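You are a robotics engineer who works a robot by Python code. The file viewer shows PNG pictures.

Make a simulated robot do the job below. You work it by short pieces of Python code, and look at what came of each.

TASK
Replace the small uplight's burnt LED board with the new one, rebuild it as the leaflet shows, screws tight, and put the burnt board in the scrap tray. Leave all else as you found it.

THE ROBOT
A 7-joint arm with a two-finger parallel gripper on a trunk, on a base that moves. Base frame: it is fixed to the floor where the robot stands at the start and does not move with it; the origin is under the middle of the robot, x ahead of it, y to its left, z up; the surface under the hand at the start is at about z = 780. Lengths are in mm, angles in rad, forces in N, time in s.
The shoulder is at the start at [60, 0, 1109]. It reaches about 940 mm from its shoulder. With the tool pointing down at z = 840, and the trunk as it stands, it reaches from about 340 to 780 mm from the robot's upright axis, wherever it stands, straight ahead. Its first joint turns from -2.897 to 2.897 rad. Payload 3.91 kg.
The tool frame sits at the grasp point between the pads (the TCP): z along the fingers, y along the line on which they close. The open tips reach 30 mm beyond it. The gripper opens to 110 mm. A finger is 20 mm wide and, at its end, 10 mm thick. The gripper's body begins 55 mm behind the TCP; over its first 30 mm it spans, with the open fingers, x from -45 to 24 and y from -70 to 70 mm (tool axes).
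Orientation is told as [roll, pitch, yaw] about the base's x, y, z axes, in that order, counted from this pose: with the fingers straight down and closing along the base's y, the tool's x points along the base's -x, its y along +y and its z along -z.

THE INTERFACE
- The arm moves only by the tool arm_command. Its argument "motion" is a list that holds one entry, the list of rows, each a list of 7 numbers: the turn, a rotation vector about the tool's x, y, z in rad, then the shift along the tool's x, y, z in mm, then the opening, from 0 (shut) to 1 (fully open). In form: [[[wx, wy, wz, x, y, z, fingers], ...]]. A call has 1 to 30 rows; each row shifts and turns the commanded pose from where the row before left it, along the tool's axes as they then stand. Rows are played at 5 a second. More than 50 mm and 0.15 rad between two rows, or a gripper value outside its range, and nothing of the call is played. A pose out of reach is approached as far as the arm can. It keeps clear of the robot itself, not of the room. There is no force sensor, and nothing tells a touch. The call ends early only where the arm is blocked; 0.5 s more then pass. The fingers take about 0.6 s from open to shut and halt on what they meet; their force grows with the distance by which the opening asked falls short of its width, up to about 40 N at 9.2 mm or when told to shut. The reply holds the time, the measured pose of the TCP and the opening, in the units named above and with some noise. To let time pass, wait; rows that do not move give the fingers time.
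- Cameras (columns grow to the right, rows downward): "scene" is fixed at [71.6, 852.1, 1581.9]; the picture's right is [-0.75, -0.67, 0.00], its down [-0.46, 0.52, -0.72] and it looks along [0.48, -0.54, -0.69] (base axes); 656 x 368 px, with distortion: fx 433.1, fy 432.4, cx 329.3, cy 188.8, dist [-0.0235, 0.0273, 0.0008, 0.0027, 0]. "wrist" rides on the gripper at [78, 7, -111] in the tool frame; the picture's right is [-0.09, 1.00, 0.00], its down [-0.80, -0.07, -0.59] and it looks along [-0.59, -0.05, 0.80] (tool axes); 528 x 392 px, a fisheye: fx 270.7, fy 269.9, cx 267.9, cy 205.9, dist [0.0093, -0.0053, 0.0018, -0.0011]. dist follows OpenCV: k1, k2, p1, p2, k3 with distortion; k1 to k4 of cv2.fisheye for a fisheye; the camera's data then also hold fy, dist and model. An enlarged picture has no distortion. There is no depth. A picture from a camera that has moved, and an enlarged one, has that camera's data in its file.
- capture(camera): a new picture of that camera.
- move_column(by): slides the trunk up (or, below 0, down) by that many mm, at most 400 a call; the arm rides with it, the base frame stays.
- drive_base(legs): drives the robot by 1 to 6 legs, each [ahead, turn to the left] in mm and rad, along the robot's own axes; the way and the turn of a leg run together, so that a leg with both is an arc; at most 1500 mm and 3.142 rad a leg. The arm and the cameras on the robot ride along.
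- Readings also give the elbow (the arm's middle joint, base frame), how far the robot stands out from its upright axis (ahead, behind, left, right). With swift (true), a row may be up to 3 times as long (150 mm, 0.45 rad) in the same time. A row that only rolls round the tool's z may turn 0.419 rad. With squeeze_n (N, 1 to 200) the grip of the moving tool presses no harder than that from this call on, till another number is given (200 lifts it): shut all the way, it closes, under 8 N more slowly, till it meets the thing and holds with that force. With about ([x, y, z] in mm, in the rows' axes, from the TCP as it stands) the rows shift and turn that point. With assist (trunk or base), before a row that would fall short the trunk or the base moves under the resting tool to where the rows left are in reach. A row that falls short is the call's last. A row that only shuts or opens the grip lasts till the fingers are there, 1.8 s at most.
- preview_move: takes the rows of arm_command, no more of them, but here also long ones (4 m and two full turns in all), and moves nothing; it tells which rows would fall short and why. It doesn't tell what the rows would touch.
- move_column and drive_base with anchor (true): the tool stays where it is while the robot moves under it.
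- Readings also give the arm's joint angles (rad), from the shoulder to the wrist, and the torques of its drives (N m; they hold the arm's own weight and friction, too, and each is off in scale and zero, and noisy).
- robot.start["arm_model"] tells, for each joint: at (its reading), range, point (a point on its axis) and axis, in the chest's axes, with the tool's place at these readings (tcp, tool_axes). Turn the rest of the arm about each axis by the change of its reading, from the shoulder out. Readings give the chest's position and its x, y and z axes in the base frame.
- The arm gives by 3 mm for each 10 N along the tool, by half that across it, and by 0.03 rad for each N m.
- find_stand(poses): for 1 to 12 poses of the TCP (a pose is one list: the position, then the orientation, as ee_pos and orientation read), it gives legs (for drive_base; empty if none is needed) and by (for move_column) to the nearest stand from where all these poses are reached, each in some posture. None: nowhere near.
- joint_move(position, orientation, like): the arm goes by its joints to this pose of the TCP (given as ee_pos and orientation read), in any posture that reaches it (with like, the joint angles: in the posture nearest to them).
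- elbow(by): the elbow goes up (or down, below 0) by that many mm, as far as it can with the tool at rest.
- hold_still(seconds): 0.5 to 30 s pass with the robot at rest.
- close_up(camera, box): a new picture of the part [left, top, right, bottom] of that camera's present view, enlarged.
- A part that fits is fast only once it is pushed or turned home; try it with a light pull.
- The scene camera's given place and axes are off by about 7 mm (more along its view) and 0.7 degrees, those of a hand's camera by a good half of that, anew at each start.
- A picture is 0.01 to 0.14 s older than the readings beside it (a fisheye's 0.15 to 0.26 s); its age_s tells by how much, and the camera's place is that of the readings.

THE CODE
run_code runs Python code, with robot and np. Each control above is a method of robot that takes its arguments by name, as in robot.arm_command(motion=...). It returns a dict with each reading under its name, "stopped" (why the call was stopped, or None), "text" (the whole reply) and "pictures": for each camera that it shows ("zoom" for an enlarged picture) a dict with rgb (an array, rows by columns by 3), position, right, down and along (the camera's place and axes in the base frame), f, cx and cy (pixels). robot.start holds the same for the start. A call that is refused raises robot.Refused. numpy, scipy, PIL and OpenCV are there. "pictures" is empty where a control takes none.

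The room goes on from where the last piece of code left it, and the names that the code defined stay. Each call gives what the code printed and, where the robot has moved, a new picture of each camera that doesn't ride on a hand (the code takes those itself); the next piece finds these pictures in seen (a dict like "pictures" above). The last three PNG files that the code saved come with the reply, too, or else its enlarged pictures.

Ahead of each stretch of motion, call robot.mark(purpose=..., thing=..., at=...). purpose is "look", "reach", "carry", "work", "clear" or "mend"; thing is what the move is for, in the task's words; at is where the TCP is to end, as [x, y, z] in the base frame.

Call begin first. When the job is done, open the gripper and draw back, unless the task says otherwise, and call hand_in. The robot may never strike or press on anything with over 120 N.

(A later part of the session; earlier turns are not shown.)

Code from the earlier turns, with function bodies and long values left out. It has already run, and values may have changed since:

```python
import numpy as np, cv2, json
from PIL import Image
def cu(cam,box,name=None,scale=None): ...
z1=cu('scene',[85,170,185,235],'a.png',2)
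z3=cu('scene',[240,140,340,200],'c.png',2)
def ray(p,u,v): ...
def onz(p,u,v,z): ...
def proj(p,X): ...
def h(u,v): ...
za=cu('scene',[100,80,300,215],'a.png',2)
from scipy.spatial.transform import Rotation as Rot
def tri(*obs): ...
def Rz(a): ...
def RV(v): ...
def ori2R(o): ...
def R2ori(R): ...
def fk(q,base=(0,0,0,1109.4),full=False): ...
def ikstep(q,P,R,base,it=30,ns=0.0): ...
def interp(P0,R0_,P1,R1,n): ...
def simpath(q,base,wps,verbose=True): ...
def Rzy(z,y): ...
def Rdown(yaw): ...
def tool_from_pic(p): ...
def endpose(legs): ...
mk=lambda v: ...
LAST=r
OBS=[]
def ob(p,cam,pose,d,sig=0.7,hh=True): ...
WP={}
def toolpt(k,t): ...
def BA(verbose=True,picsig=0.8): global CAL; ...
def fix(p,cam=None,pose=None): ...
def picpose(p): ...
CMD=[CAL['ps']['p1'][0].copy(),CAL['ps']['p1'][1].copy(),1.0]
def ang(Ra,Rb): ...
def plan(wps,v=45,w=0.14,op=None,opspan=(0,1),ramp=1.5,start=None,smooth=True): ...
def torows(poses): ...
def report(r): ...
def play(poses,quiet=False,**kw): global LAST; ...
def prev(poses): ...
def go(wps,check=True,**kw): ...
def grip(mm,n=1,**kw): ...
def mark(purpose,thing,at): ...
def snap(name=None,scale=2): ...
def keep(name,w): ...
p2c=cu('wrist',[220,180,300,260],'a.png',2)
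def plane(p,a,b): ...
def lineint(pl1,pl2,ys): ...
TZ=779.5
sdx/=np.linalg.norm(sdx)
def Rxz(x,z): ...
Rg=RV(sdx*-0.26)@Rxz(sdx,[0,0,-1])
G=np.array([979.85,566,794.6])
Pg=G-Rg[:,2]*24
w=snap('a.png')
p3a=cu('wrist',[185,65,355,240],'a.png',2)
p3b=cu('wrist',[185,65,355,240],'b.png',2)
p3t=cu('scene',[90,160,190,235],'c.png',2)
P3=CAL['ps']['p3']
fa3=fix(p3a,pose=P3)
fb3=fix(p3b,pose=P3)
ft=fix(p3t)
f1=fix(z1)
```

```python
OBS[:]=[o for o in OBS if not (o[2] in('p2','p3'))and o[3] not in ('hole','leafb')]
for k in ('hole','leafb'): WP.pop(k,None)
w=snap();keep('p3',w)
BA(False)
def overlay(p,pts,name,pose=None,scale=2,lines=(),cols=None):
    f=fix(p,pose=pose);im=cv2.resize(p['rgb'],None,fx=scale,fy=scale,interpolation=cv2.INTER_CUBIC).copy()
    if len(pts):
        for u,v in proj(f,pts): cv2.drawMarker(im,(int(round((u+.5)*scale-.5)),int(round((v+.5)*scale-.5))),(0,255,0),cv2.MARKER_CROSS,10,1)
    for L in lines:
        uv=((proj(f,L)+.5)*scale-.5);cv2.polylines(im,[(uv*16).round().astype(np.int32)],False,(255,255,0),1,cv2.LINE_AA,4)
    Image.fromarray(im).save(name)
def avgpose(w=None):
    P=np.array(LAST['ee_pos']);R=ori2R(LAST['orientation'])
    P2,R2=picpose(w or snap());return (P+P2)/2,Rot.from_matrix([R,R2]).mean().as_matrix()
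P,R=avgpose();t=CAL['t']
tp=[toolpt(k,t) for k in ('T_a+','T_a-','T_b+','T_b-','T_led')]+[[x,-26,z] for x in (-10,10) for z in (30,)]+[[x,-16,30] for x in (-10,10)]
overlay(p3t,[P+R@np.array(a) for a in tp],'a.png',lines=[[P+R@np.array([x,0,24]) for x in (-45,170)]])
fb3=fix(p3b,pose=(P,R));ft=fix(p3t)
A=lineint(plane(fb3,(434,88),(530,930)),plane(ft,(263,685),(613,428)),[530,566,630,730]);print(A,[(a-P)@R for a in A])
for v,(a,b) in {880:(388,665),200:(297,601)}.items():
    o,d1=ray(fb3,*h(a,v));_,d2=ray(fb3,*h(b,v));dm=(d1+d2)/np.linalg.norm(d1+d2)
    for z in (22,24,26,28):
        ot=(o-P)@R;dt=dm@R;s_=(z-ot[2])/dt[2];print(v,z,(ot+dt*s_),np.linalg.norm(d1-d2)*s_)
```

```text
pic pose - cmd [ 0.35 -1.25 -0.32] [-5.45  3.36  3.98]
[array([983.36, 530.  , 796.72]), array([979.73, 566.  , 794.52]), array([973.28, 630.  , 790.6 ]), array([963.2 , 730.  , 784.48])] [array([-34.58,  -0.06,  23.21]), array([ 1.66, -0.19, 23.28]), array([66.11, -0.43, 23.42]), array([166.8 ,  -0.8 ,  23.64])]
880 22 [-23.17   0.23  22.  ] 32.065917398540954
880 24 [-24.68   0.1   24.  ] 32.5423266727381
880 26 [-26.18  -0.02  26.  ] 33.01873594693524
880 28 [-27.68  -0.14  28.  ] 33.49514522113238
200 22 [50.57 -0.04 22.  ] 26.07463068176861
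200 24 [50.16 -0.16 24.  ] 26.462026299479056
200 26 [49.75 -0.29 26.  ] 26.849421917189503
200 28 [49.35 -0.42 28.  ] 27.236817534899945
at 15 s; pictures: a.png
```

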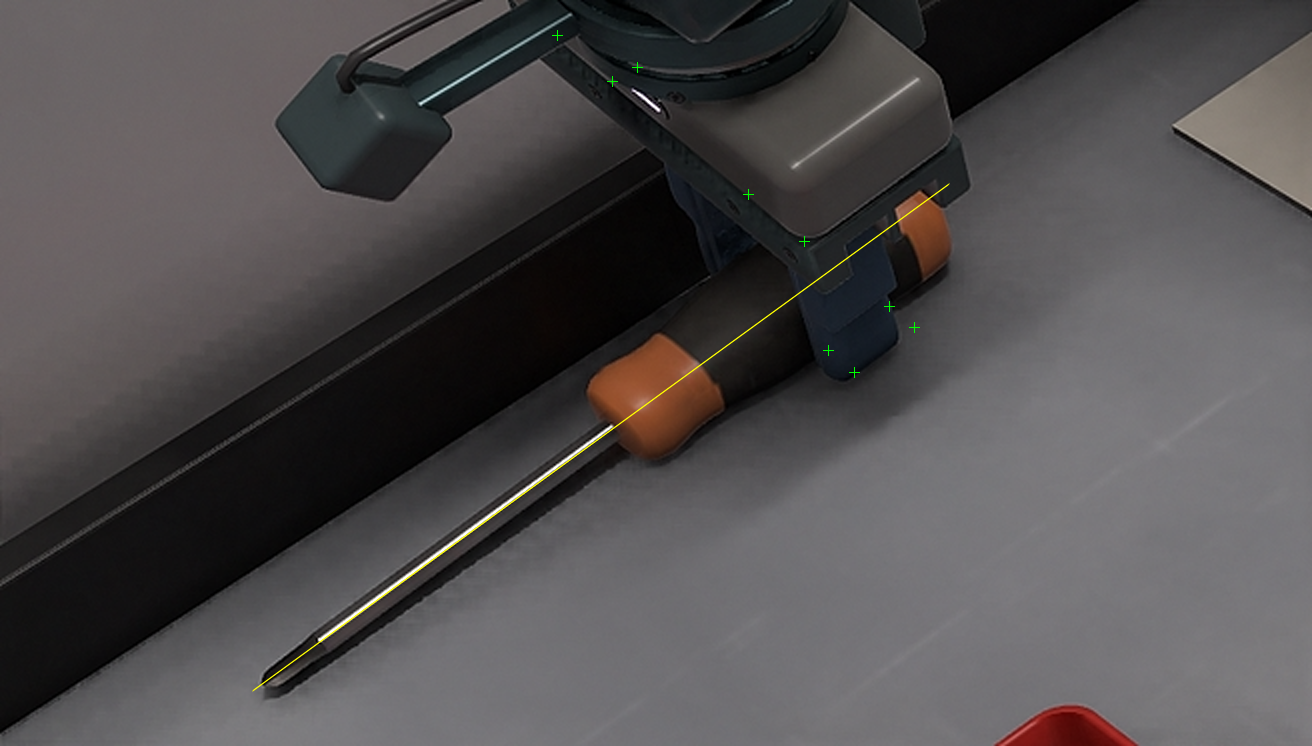

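```python
ob(p3t,'s','p3',{'T_b+':(596,91),'T_b-':(733,207),'T_a-':(790,254),'T_led':(634,91)},1.0)
BA()
def go(wps,check=True,hold=0,**kw):
    ak={k:kw.pop(k) for k in ('squeeze_n','swift','quiet') if k in kw}
    ps=plan(wps,**kw)
    if check:
        t=prev(ps)
        if 'every row is in reach' not in t: print(t);raise RuntimeError('reach')
    return play(ps+[ps[-1]]*hold,**ak)
def Rsd(az,tilt=0.055): return Rxz([np.cos(az)*np.cos(tilt),np.sin(az)*np.cos(tilt),-np.sin(tilt)],[0,0,-1])
EAZ=-0.12;Re=Rsd(EAZ);ex=Re[:,0]
EB=np.array([433,-120,794.5+43*0.055])   # butt end on the axis
Ge=EB+ex*43;Pe=Ge-Re[:,2]*23.5
print(Pe)
wps=[(CMD[0]-CMD[1][:,2]*50,CMD[1]),((900,580,960),CMD[1]),((750,540,1040),RV(np.array([0,1,0])*-0.1)@Rsd(1.25)),((570,330,1050),Rsd(0.65)),((490,20,950),Rsd(0.0)),(Pe+[0,0,22],Re)]
mark('carry','screwdriver',Pe)
r=go(wps,hold=2)
w=snap('a.png');keep('p4',w)
```

```text
cost 33.83955327638146 
scene [  0.33  -0.15  -8.92   5.14 -13.68  14.21] [2.   1.66 2.19 1.52 2.01 1.44] 
wrist [ 0.2   1.38 -1.23  2.99 -1.29  2.71] [0.56 0.38 0.81 1.63 2.2  1.53] 
nom [-0.03  0.06 -0.1   0.04 -0.07  0.06] 
tool [ 23.2   45.42  24.98 -63.47  24.48   6.35 -87.13   5.6   70.91 -47.82   9.47  29.96]
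p1 [-0.97 -2.12  0.29 -0.04 -0.04  0.66]
p3 [ 0.01  0.59  0.23  0.25  0.27 -0.52]
start [ 0.55  0.5   0.46 -0.11  0.18 -0.82]
corner [ 442.22 -207.94  777.39] [1.34 1.72 2.08]
h1 [755.41 -26.13 784.65] [1.04 1.06 1.12]
h2 [706.39 -60.65 784.64] [0.94 1.03 1.11]
h3 [651.89 -35.13 784.64] [0.87 1.   1.12]
h4 [646.7   24.27 784.65] [0.83 0.89 1.12]
h5 [695.48  58.68 784.65] [0.89 0.86 1.12]
h6 [749.99  33.36 784.65] [0.99 0.95 1.12]
leaf [789.18 435.55 782.84] [1.69 1.38 1.77]
m1 [794.45 -93.08 780.9 ] [1.23 1.28 1.08]
m2 [ 625.08 -107.95  780.9 ] [0.89 1.07 1.07]
m3 [607.8   90.98 780.91] [0.8  0.76 1.08]
m4 [776.39 106.   780.9 ] [1.04 0.87 1.08]
sL [600.73 444.25 948.5 ] [0.83 0.66 1.15]
sR [611.22 330.7  948.36] [0.78 0.64 1.12]
  bad ('s', 'p3', 'T_led') [-4.65 -4.99]
[ 476.91 -125.29  817.97]
t 20.5 ee [ 476.6 -125.9  837.6] dP [-0.31 -0.61 -2.37] dR(mrad) [-0.87  1.11 -0.54] open 31.9 q [ 0.83  1.11 -0.62  1.43  0.69  0.86  1.69] tau [ -0.78 -24.23  -5.    -4.25  -0.02  -0.08   0.  ] elbow [ 476.2  153.4 1253.9] trunk [-554.0, 56.0] 
pic pose - cmd [-1.57 -1.97 -2.31] [-2.32  1.68 -1.48]
at 20 s; pictures: scene, a.png
```

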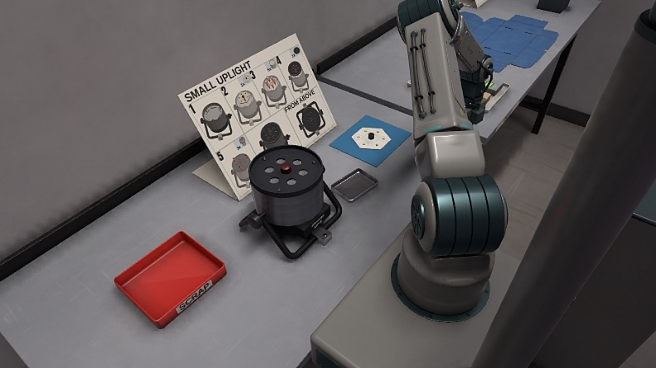

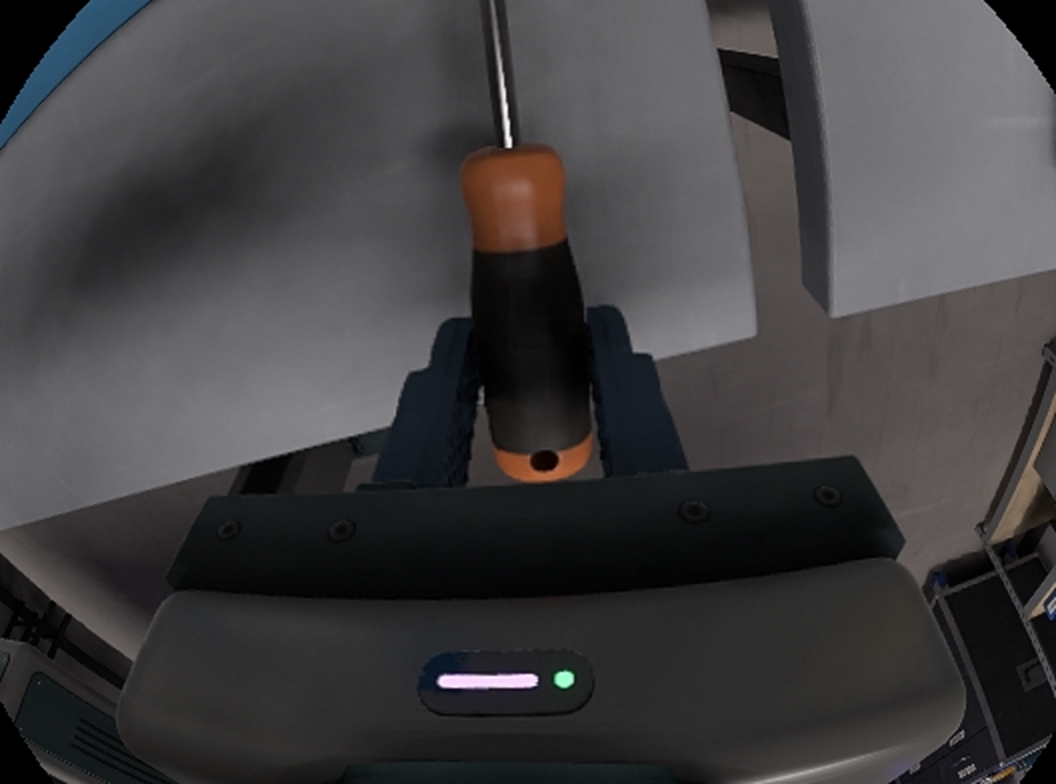

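```python
OBS[:]=[o for o in OBS if not (o[2]=='p3' and o[3]=='T_led')]
p4a=cu('wrist',[310,100,430,220],'b.png',2)
fw=fix(w,pose=avgpose(w))
print([onz(fw,*h(*uv),TZ) for uv in ((756,335),(390,428),(240,465),(0,530))])
r=go([(Pe+[0,0,1.5],Re)],v=8,ramp=1,hold=1)
mark('reach','screwdriver',[458,-123,796])
r=play([(CMD[0],CMD[1],o/110) for o in (36,48,48,48)])
w=snap('a.png');keep('p5',w)
```

```text
[array([ 443.15, -205.44,  779.5 ]), array([428.63, -54.89, 779.5 ]), array([422.19,  31.37, 779.5 ]), array([394.05, 363.4 , 779.5 ])]
t 21.5 ee [ 477.4 -124.6  819.8] dP [0.49 0.69 0.33] dR(mrad) [-0.87  1.11  0.46] open 31.9 q [ 0.83  1.14 -0.61  1.42  0.7   0.84  1.69] tau [ -0.14 -24.25  -4.67  -4.39   0.    -0.09   0.01] elbow [ 477.5  150.4 1238.4] trunk [-554.0, 56.0] 
t 23.1 ee [ 477.  -124.5  819.3] dP [ 0.09  0.79 -0.17] dR(mrad) [0.36 2.98 0.41] open 47.5 q [ 0.83  1.14 -0.61  1.42  0.7   0.83  1.69] tau [ -0.45 -23.49  -4.91  -4.23  -0.08   0.     0.03] elbow [ 477.5  150.4 1238.4] trunk [-554.0, 56.0] 
pic pose - cmd [-0.06 -0.04  0.78] [ 1.31  3.31 -0.81]
at 23 s; pictures: scene, b.png, a.png
```

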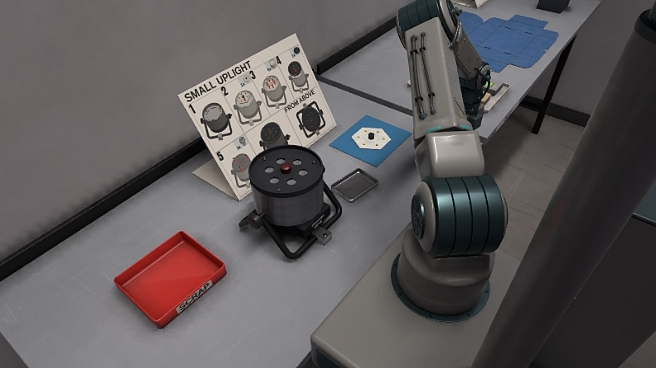

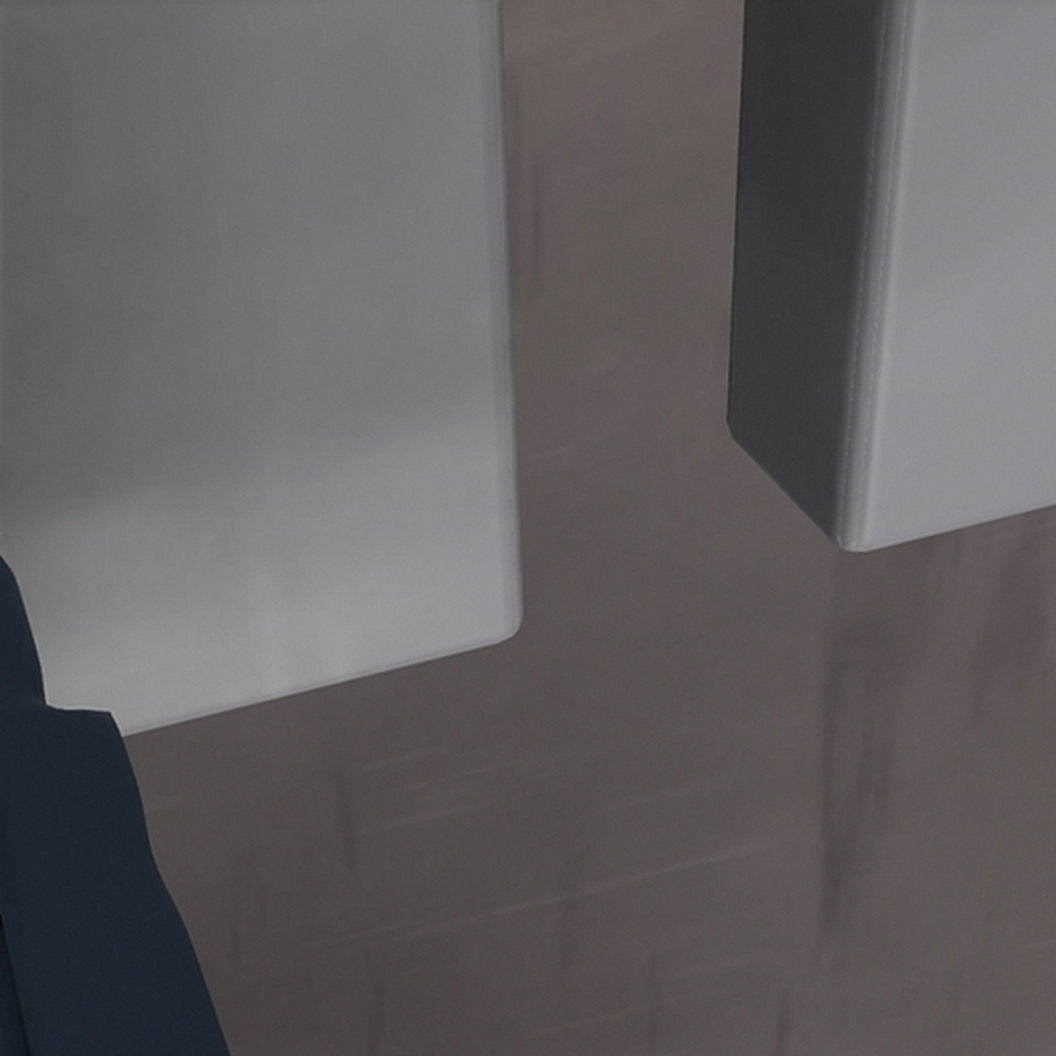

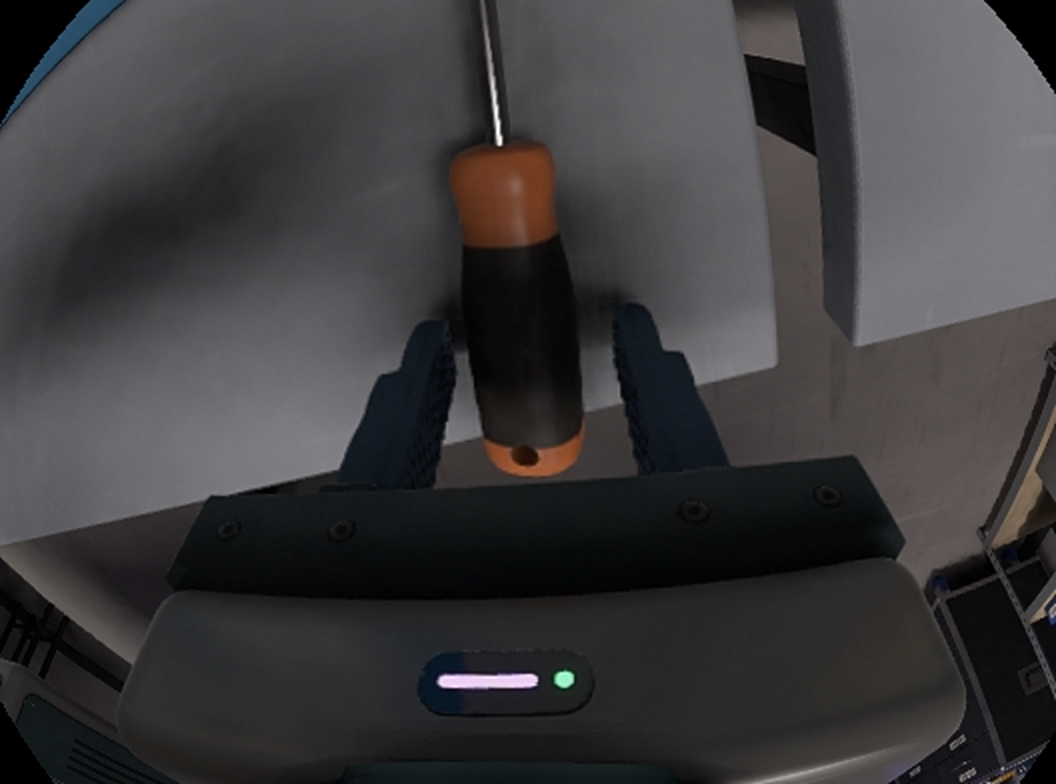

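```python
p5a=cu('wrist',[180,65,355,245],'a.png',2)
p5b=cu('wrist',[200,0,300,80],'b.png',2)
```

```text
at 23 s; pictures: a.png, b.png
```

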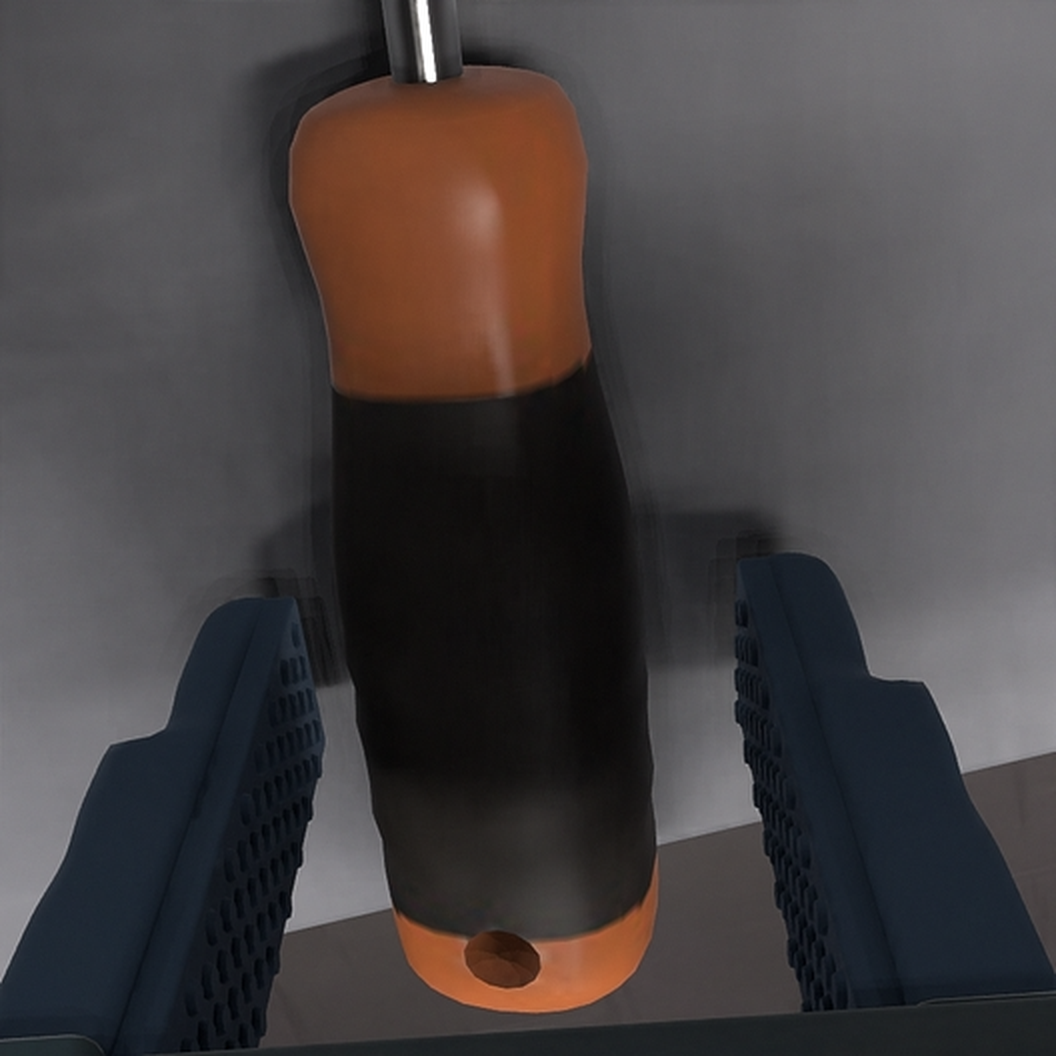

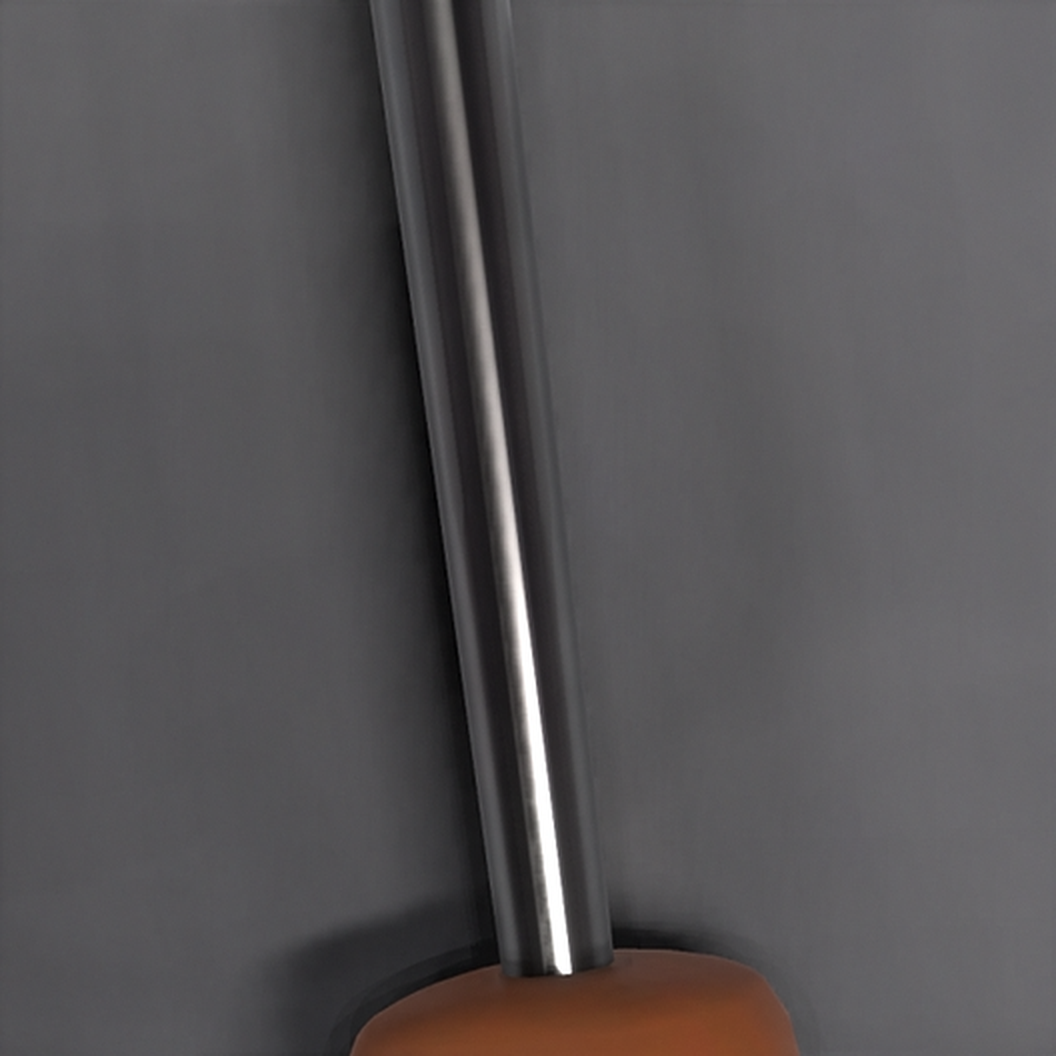

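```python
P,R=avgpose(w);fw=fix(p5a,pose=(P,R));fw2=fix(p5b,pose=(P,R))
def bywidth(f,a,b,D):
    o,d1=ray(f,*h(*a));_,d2=ray(f,*h(*b));dm=(d1+d2)/np.linalg.norm(d1+d2);return o+dm*D/np.linalg.norm(d1-d2)
A=bywidth(fw,(386,855),(659,832),32.35);B=bywidth(fw,(289,185),(588,165),26.3)
print(A,B,(A-P)@R,(B-P)@R)
for f_,uv in ((fw2,(443,0)),(fw2,(555,950)),(fw,(438,175)),(fw,(522,843))):
    o,d=ray(f_,*h(*uv));ot=(o-P)@R;dt=d@R;X=ot+dt*(24.6-ot[2])/dt[2];print(X,P+R@X)
def swing(B0,ax,rev=False,b=25,n=14):
    """B0 butt end on the axis, ax unit axis; poses from upright to coaxial"""
    Ru=Rxz(ax,[0,0,-1]);out=[]
    for s in np.linspace(0,1,n+1):
        e=s*s*(3-2*s)*0.55+s*0.45
        Rr=Ru@RV([0,e*np.pi/2,0]);piv=B0+ax*(43+(b+24-43)*e)+np.array([0,0,4*np.sin(np.pi*e)**.8 if 0<e<1 else 0])
        out.append((piv-Rr[:,2]*24,Rr))
    return out
```

```text
[ 455.11 -120.18  798.95] [ 527.77 -128.59  794.08] [-20.97  -2.07  22.09] [52.33 -2.44 22.68]
[98.07 -2.47 24.6 ] [ 573.   -134.02  789.51]
[60.63 -2.61 24.6 ] [ 535.91 -129.4   791.69]
[51.97 -2.68 24.6 ] [ 527.33 -128.29  792.19]
[-22.75  -2.33  24.6 ] [ 453.24 -119.7   796.54]
at 23 s; pictures: none, as the robot has not moved
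```

```python
ax=Rsd(-0.119,0.058)[:,0];B0=np.array([453.2,-119.7,796.0])-ax*20.5
sw=swing(B0,ax)
ps=[(p,r_,50/110) for p,r_ in sw[1:]]
print(prev(ps),ps[-1][0],[round(min((p+r_@np.array([x,0,30]))[2] for x in(-10,10)),1) for p,r_,_ in ps])
q=np.array(LAST['joint angles']);base=(173.5,410,0.0745,1109.3)
simpath(q,base,[(str(i),p,r_) for i,(p,r_) in enumerate(sw[2::3])])
mark('reach','screwdriver',ps[-1][0])
r=play(ps+[ps[-1]]*2)
w=snap('a.png');keep('p6',w)
p6a=cu('wrist',[190,90,350,250],'b.png',2)
```

```text
every row is in reach [ 457.66 -120.23  795.74] [np.float64(789.4), np.float64(789.3), np.float64(789.1), np.float64(788.7), np.float64(788.4), np.float64(787.9), np.float64(787.4), np.float64(786.8), np.float64(786.3), np.float64(785.8), np.float64(785.3), np.float64(784.9), np.float64(784.5), np.float64(784.0)]
0          [ 0.92  1.07 -0.51  1.5   0.81  0.75  1.52] err 0.000 step 0.01 elbow [ 451.  140. 1262.] wrist [ 455. -120. 1024.]
1          [ 1.24  0.99 -0.19  1.63  1.12  0.63  1.04] err 0.000 step 0.03 elbow [ 361.  101. 1285.] wrist [ 379. -111. 1005.]
2          [1.57 1.08 0.08 1.67 1.42 0.78 0.53] err 0.000 step 0.04 elbow [ 263.   62. 1254.] wrist [ 305. -102.  946.]
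3          [1.75 1.28 0.22 1.58 1.49 1.05 0.31] err 0.000 step 0.02 elbow [ 203.   41. 1185.] wrist [264. -97. 867.]
4          [1.83 1.44 0.3  1.47 1.46 1.23 0.26] err 0.000 step 0.01 elbow [ 176.   37. 1124.] wrist [254. -96. 808.]
t 26.4 ee [ 458.3 -120.5  794.4] dP [ 0.64 -0.27 -1.34] dR(mrad) [-1.7  -2.04  1.45] open 49.8 q [1.85 1.45 0.33 1.46 1.43 1.21 0.26] tau [ -0.15 -23.49   3.76  -2.48   0.21   1.12   0.08] elbow [ 168.3   36.9 1118.5] trunk [-554.0, 56.0] 
pic pose - cmd [ 0.39 -0.77 -0.56] [-4.53 -2.16 -1.87]
at 26 s; pictures: scene, a.png, b.png
```

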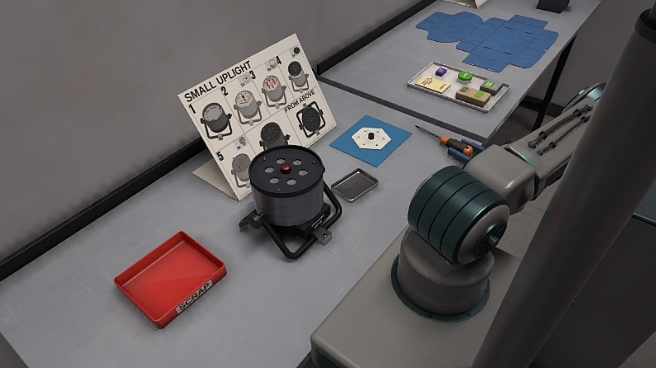

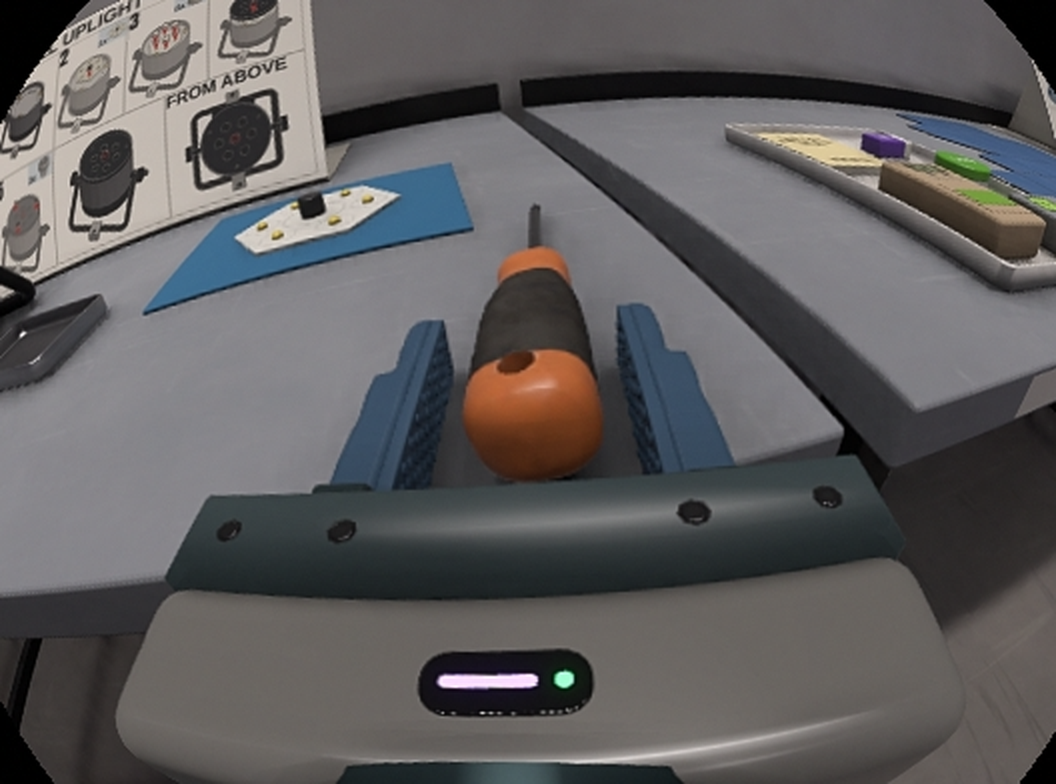

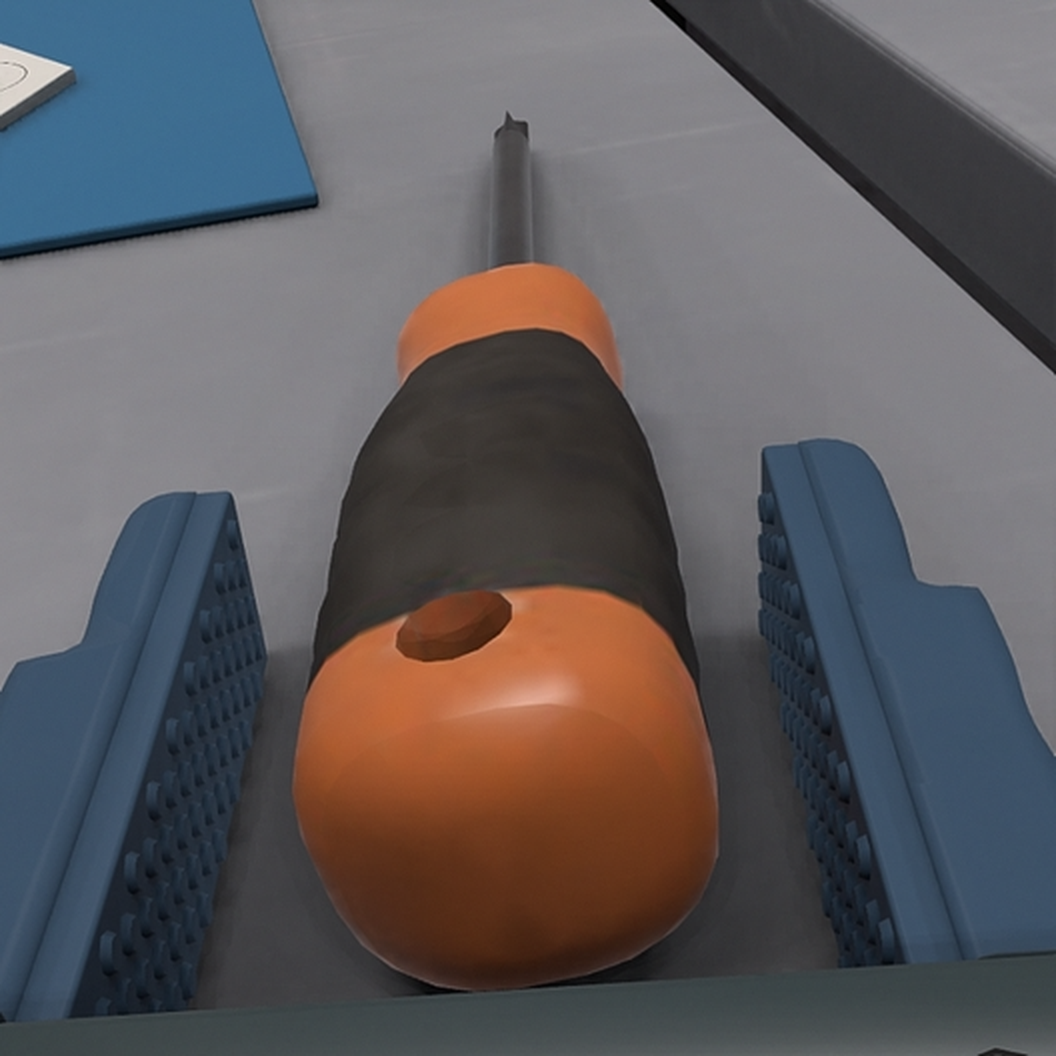

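```python
p6s=cu('scene',[400,110,500,175],'a.png',2)
p6b=cu('wrist',[105,65,250,165],'b.png',2)
p6c=cu('wrist',[230,70,305,145],'c.png',2)
```

```text
at 26 s; pictures: a.png, b.png, c.png
```

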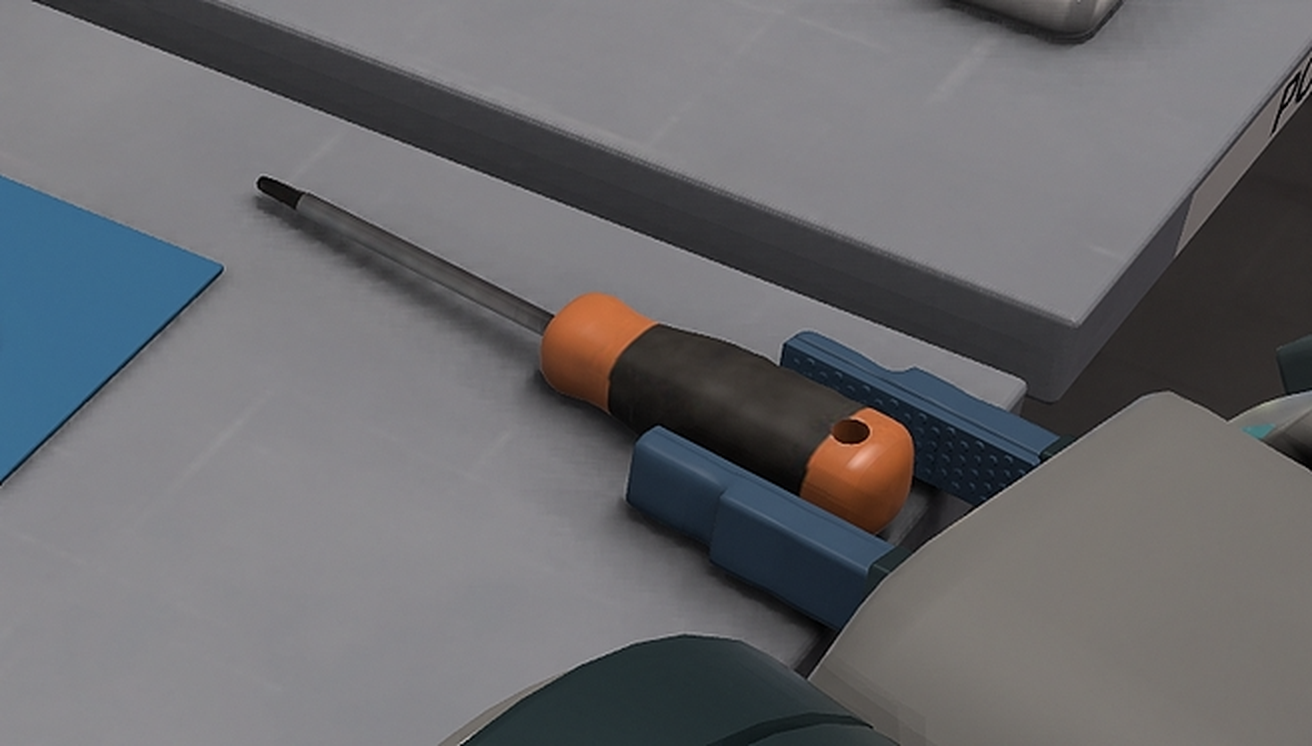

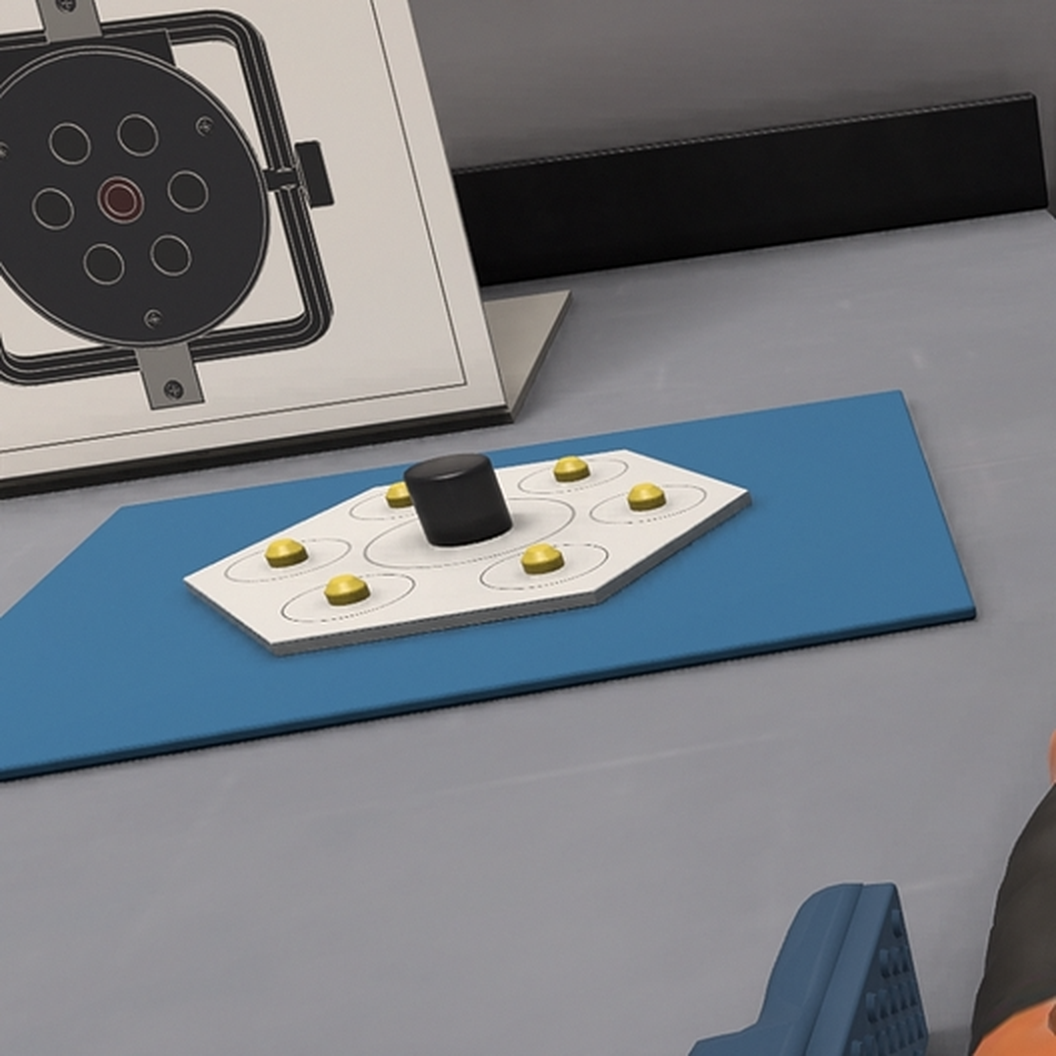

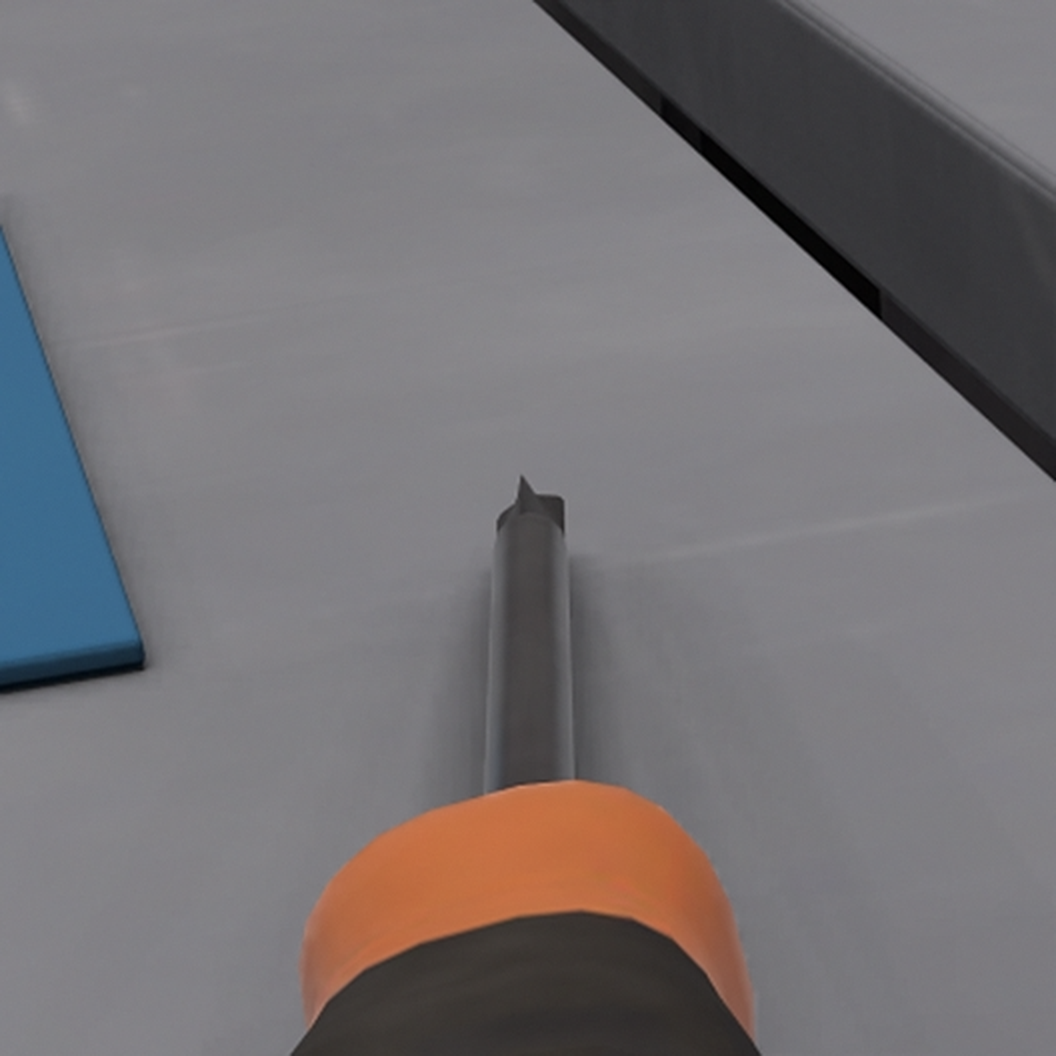

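```python
_tp=toolpt
def toolpt(k,t):
    if k[2]=='q': return np.array([t[10]*(1 if k[3]=='+' else -1),float(k[4:]),t[11]])
    return _tp(k,t)
ob(p6b,'w','p6',dict(m1=(902,391),m2=(975,607),m4=(122,506),h1=(627,450),h2=(749,490),h3=(596,593),h4=(272,645),h5=(184,580)),1.0)
ob(p6s,'s','p6',{'T_q+24.9':(783,345)},1.0)
ob(p6a,'w','p6',{'T_q+24.9':(762,448),'T_q+-24.9':(233,492),'T_q--24.9':(267,655)},1.5)
BA()
P,R=CAL['ps']['p6'];fs=fix(p6s);fw=fix(p6a,pose=(P,R));fc=fix(p6c,pose=(P,R))
X,e=tri((fs,h(851,431)),(fw,h(454,626)));print('hole',X,e,(X-P)@R)
def lineint2(pl1,pl2,P,R,zs):
    return [(np.linalg.solve(np.array([pl1[0],pl2[0],R[:,2]]),[pl1[1],pl2[1],R[:,2]@P+z])-P)@R for z in zs]
print(lineint2(plane(fw,(512,135),(507,800)),plane(fs,(260,183),(548,325)),P,R,[0,80,180]))
o,d=ray(fs,*h(257,181));ot=(o-P)@R;dt=d@R;print('tip',ot-dt*ot[1]/dt[1])
```

```text
cost 31.532670368391504 
scene [ -0.57  -0.48 -11.23   3.97 -15.43  14.8 ] [1.64 1.34 1.59 1.13 1.21 1.19] 
wrist [ 0.22  1.48 -0.96  3.99 -3.47  2.42] [0.47 0.35 0.67 0.99 1.28 1.19] 
nom [ 0.04  0.02 -0.08 -0.7   0.05 -0.39] 
tool [ 23.02  45.56  25.05 -63.14  24.56   6.5  -86.98   5.59  71.07 -47.63   9.41  29.82]
p1 [-1.27 -2.34  0.17 -0.7   0.01  0.36]
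p3 [ 0.2   0.39  0.7   0.18  0.79 -0.86]
p6 [-0.07 -0.1  -0.03 -1.63  0.27 -1.83]
start [ 0.57  0.71  0.58 -0.49  0.22 -0.96]
corner [ 442.93 -207.83  777.83] [1.16 1.56 1.92]
h1 [755.94 -26.35 785.  ] [0.67 0.55 0.64]
h2 [706.9  -60.67 785.02] [0.62 0.53 0.64]
h3 [652.45 -35.46 784.95] [0.59 0.52 0.64]
h4 [647.1   24.12 784.97] [0.57 0.5  0.64]
h5 [695.87  58.49 784.99] [0.59 0.5  0.64]
h6 [750.48  33.09 784.99] [0.66 0.57 0.64]
leaf [789.05 435.27 783.48] [1.46 1.29 1.41]
m1 [794.77 -92.96 781.74] [0.75 0.61 0.65]
m2 [ 625.53 -107.7   781.74] [0.6  0.53 0.64]
m3 [608.08  91.01 781.72] [0.55 0.49 0.65]
m4 [776.64 105.83 781.73] [0.66 0.51 0.65]
sL [600.69 443.88 948.2 ] [0.71 0.62 0.9 ]
sR [611.25 330.42 948.17] [0.68 0.6  0.91]
hole [ 450.35 -117.68  810.86] [0.03, 0.03] [16.02 -1.91 -9.08]
[array([1.78, 0.67, 0.  ]), array([ 1.06,  0.5 , 80.  ]), array([  0.16,   0.27, 180.  ])]
tip [  0.51  -0.   182.82]
at 26 s; pictures: none, as the robot has not moved
```

```python
EDGE=(CMD[0].copy(),CMD[1].copy())
r=grip(0,squeeze_n=200)
p6d=cu('wrist',[190,90,350,250],'b.png',2)
p6t=cu('scene',[400,110,500,175],'a.png',2)
p6e=cu('wrist',[230,70,305,145],'c.png',2)
# cover geometry from the scene view
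f3=fix(z3)
SC={'R':onz(f3,*h(953,270),948.2),'L':onz(f3,*h(528,616),948.2),'B':onz(f3,*h(339,225),948.2)}
C0=np.mean(list(SC.values()),0);print(SC,C0,[np.linalg.norm(v-C0) for v in SC.values()],[np.degrees(np.arctan2(*(v-C0)[1::-1])) for v in SC.values()])
```

```text
t 27.0 ee [ 458.5 -120.3  794.2] dP [ 0.84 -0.07 -1.54] dR(mrad) [-1.65 -2.04 -3.55] open 32.9 q [1.85 1.45 0.33 1.47 1.44 1.21 0.26] tau [ -0.53 -22.63   4.44  -1.62   0.21   1.15  -0.02] elbow [ 168.3   36.9 1118.5] trunk [-554.0, 56.0] 
{'R': array([610.94, 330.42, 948.2 ]), 'L': array([600.95, 443.89, 948.2 ]), 'B': array([704.11, 396.21, 948.2 ])} [638.67 390.17 948.2 ] [np.float64(65.87027383268408), np.float64(65.63280338225465), np.float64(65.72071679428007)] [np.float64(-114.89575082104514), np.float64(125.07291474610915), np.float64(5.26790240403166)]
at 27 s; pictures: scene, b.png, a.png, c.png
```

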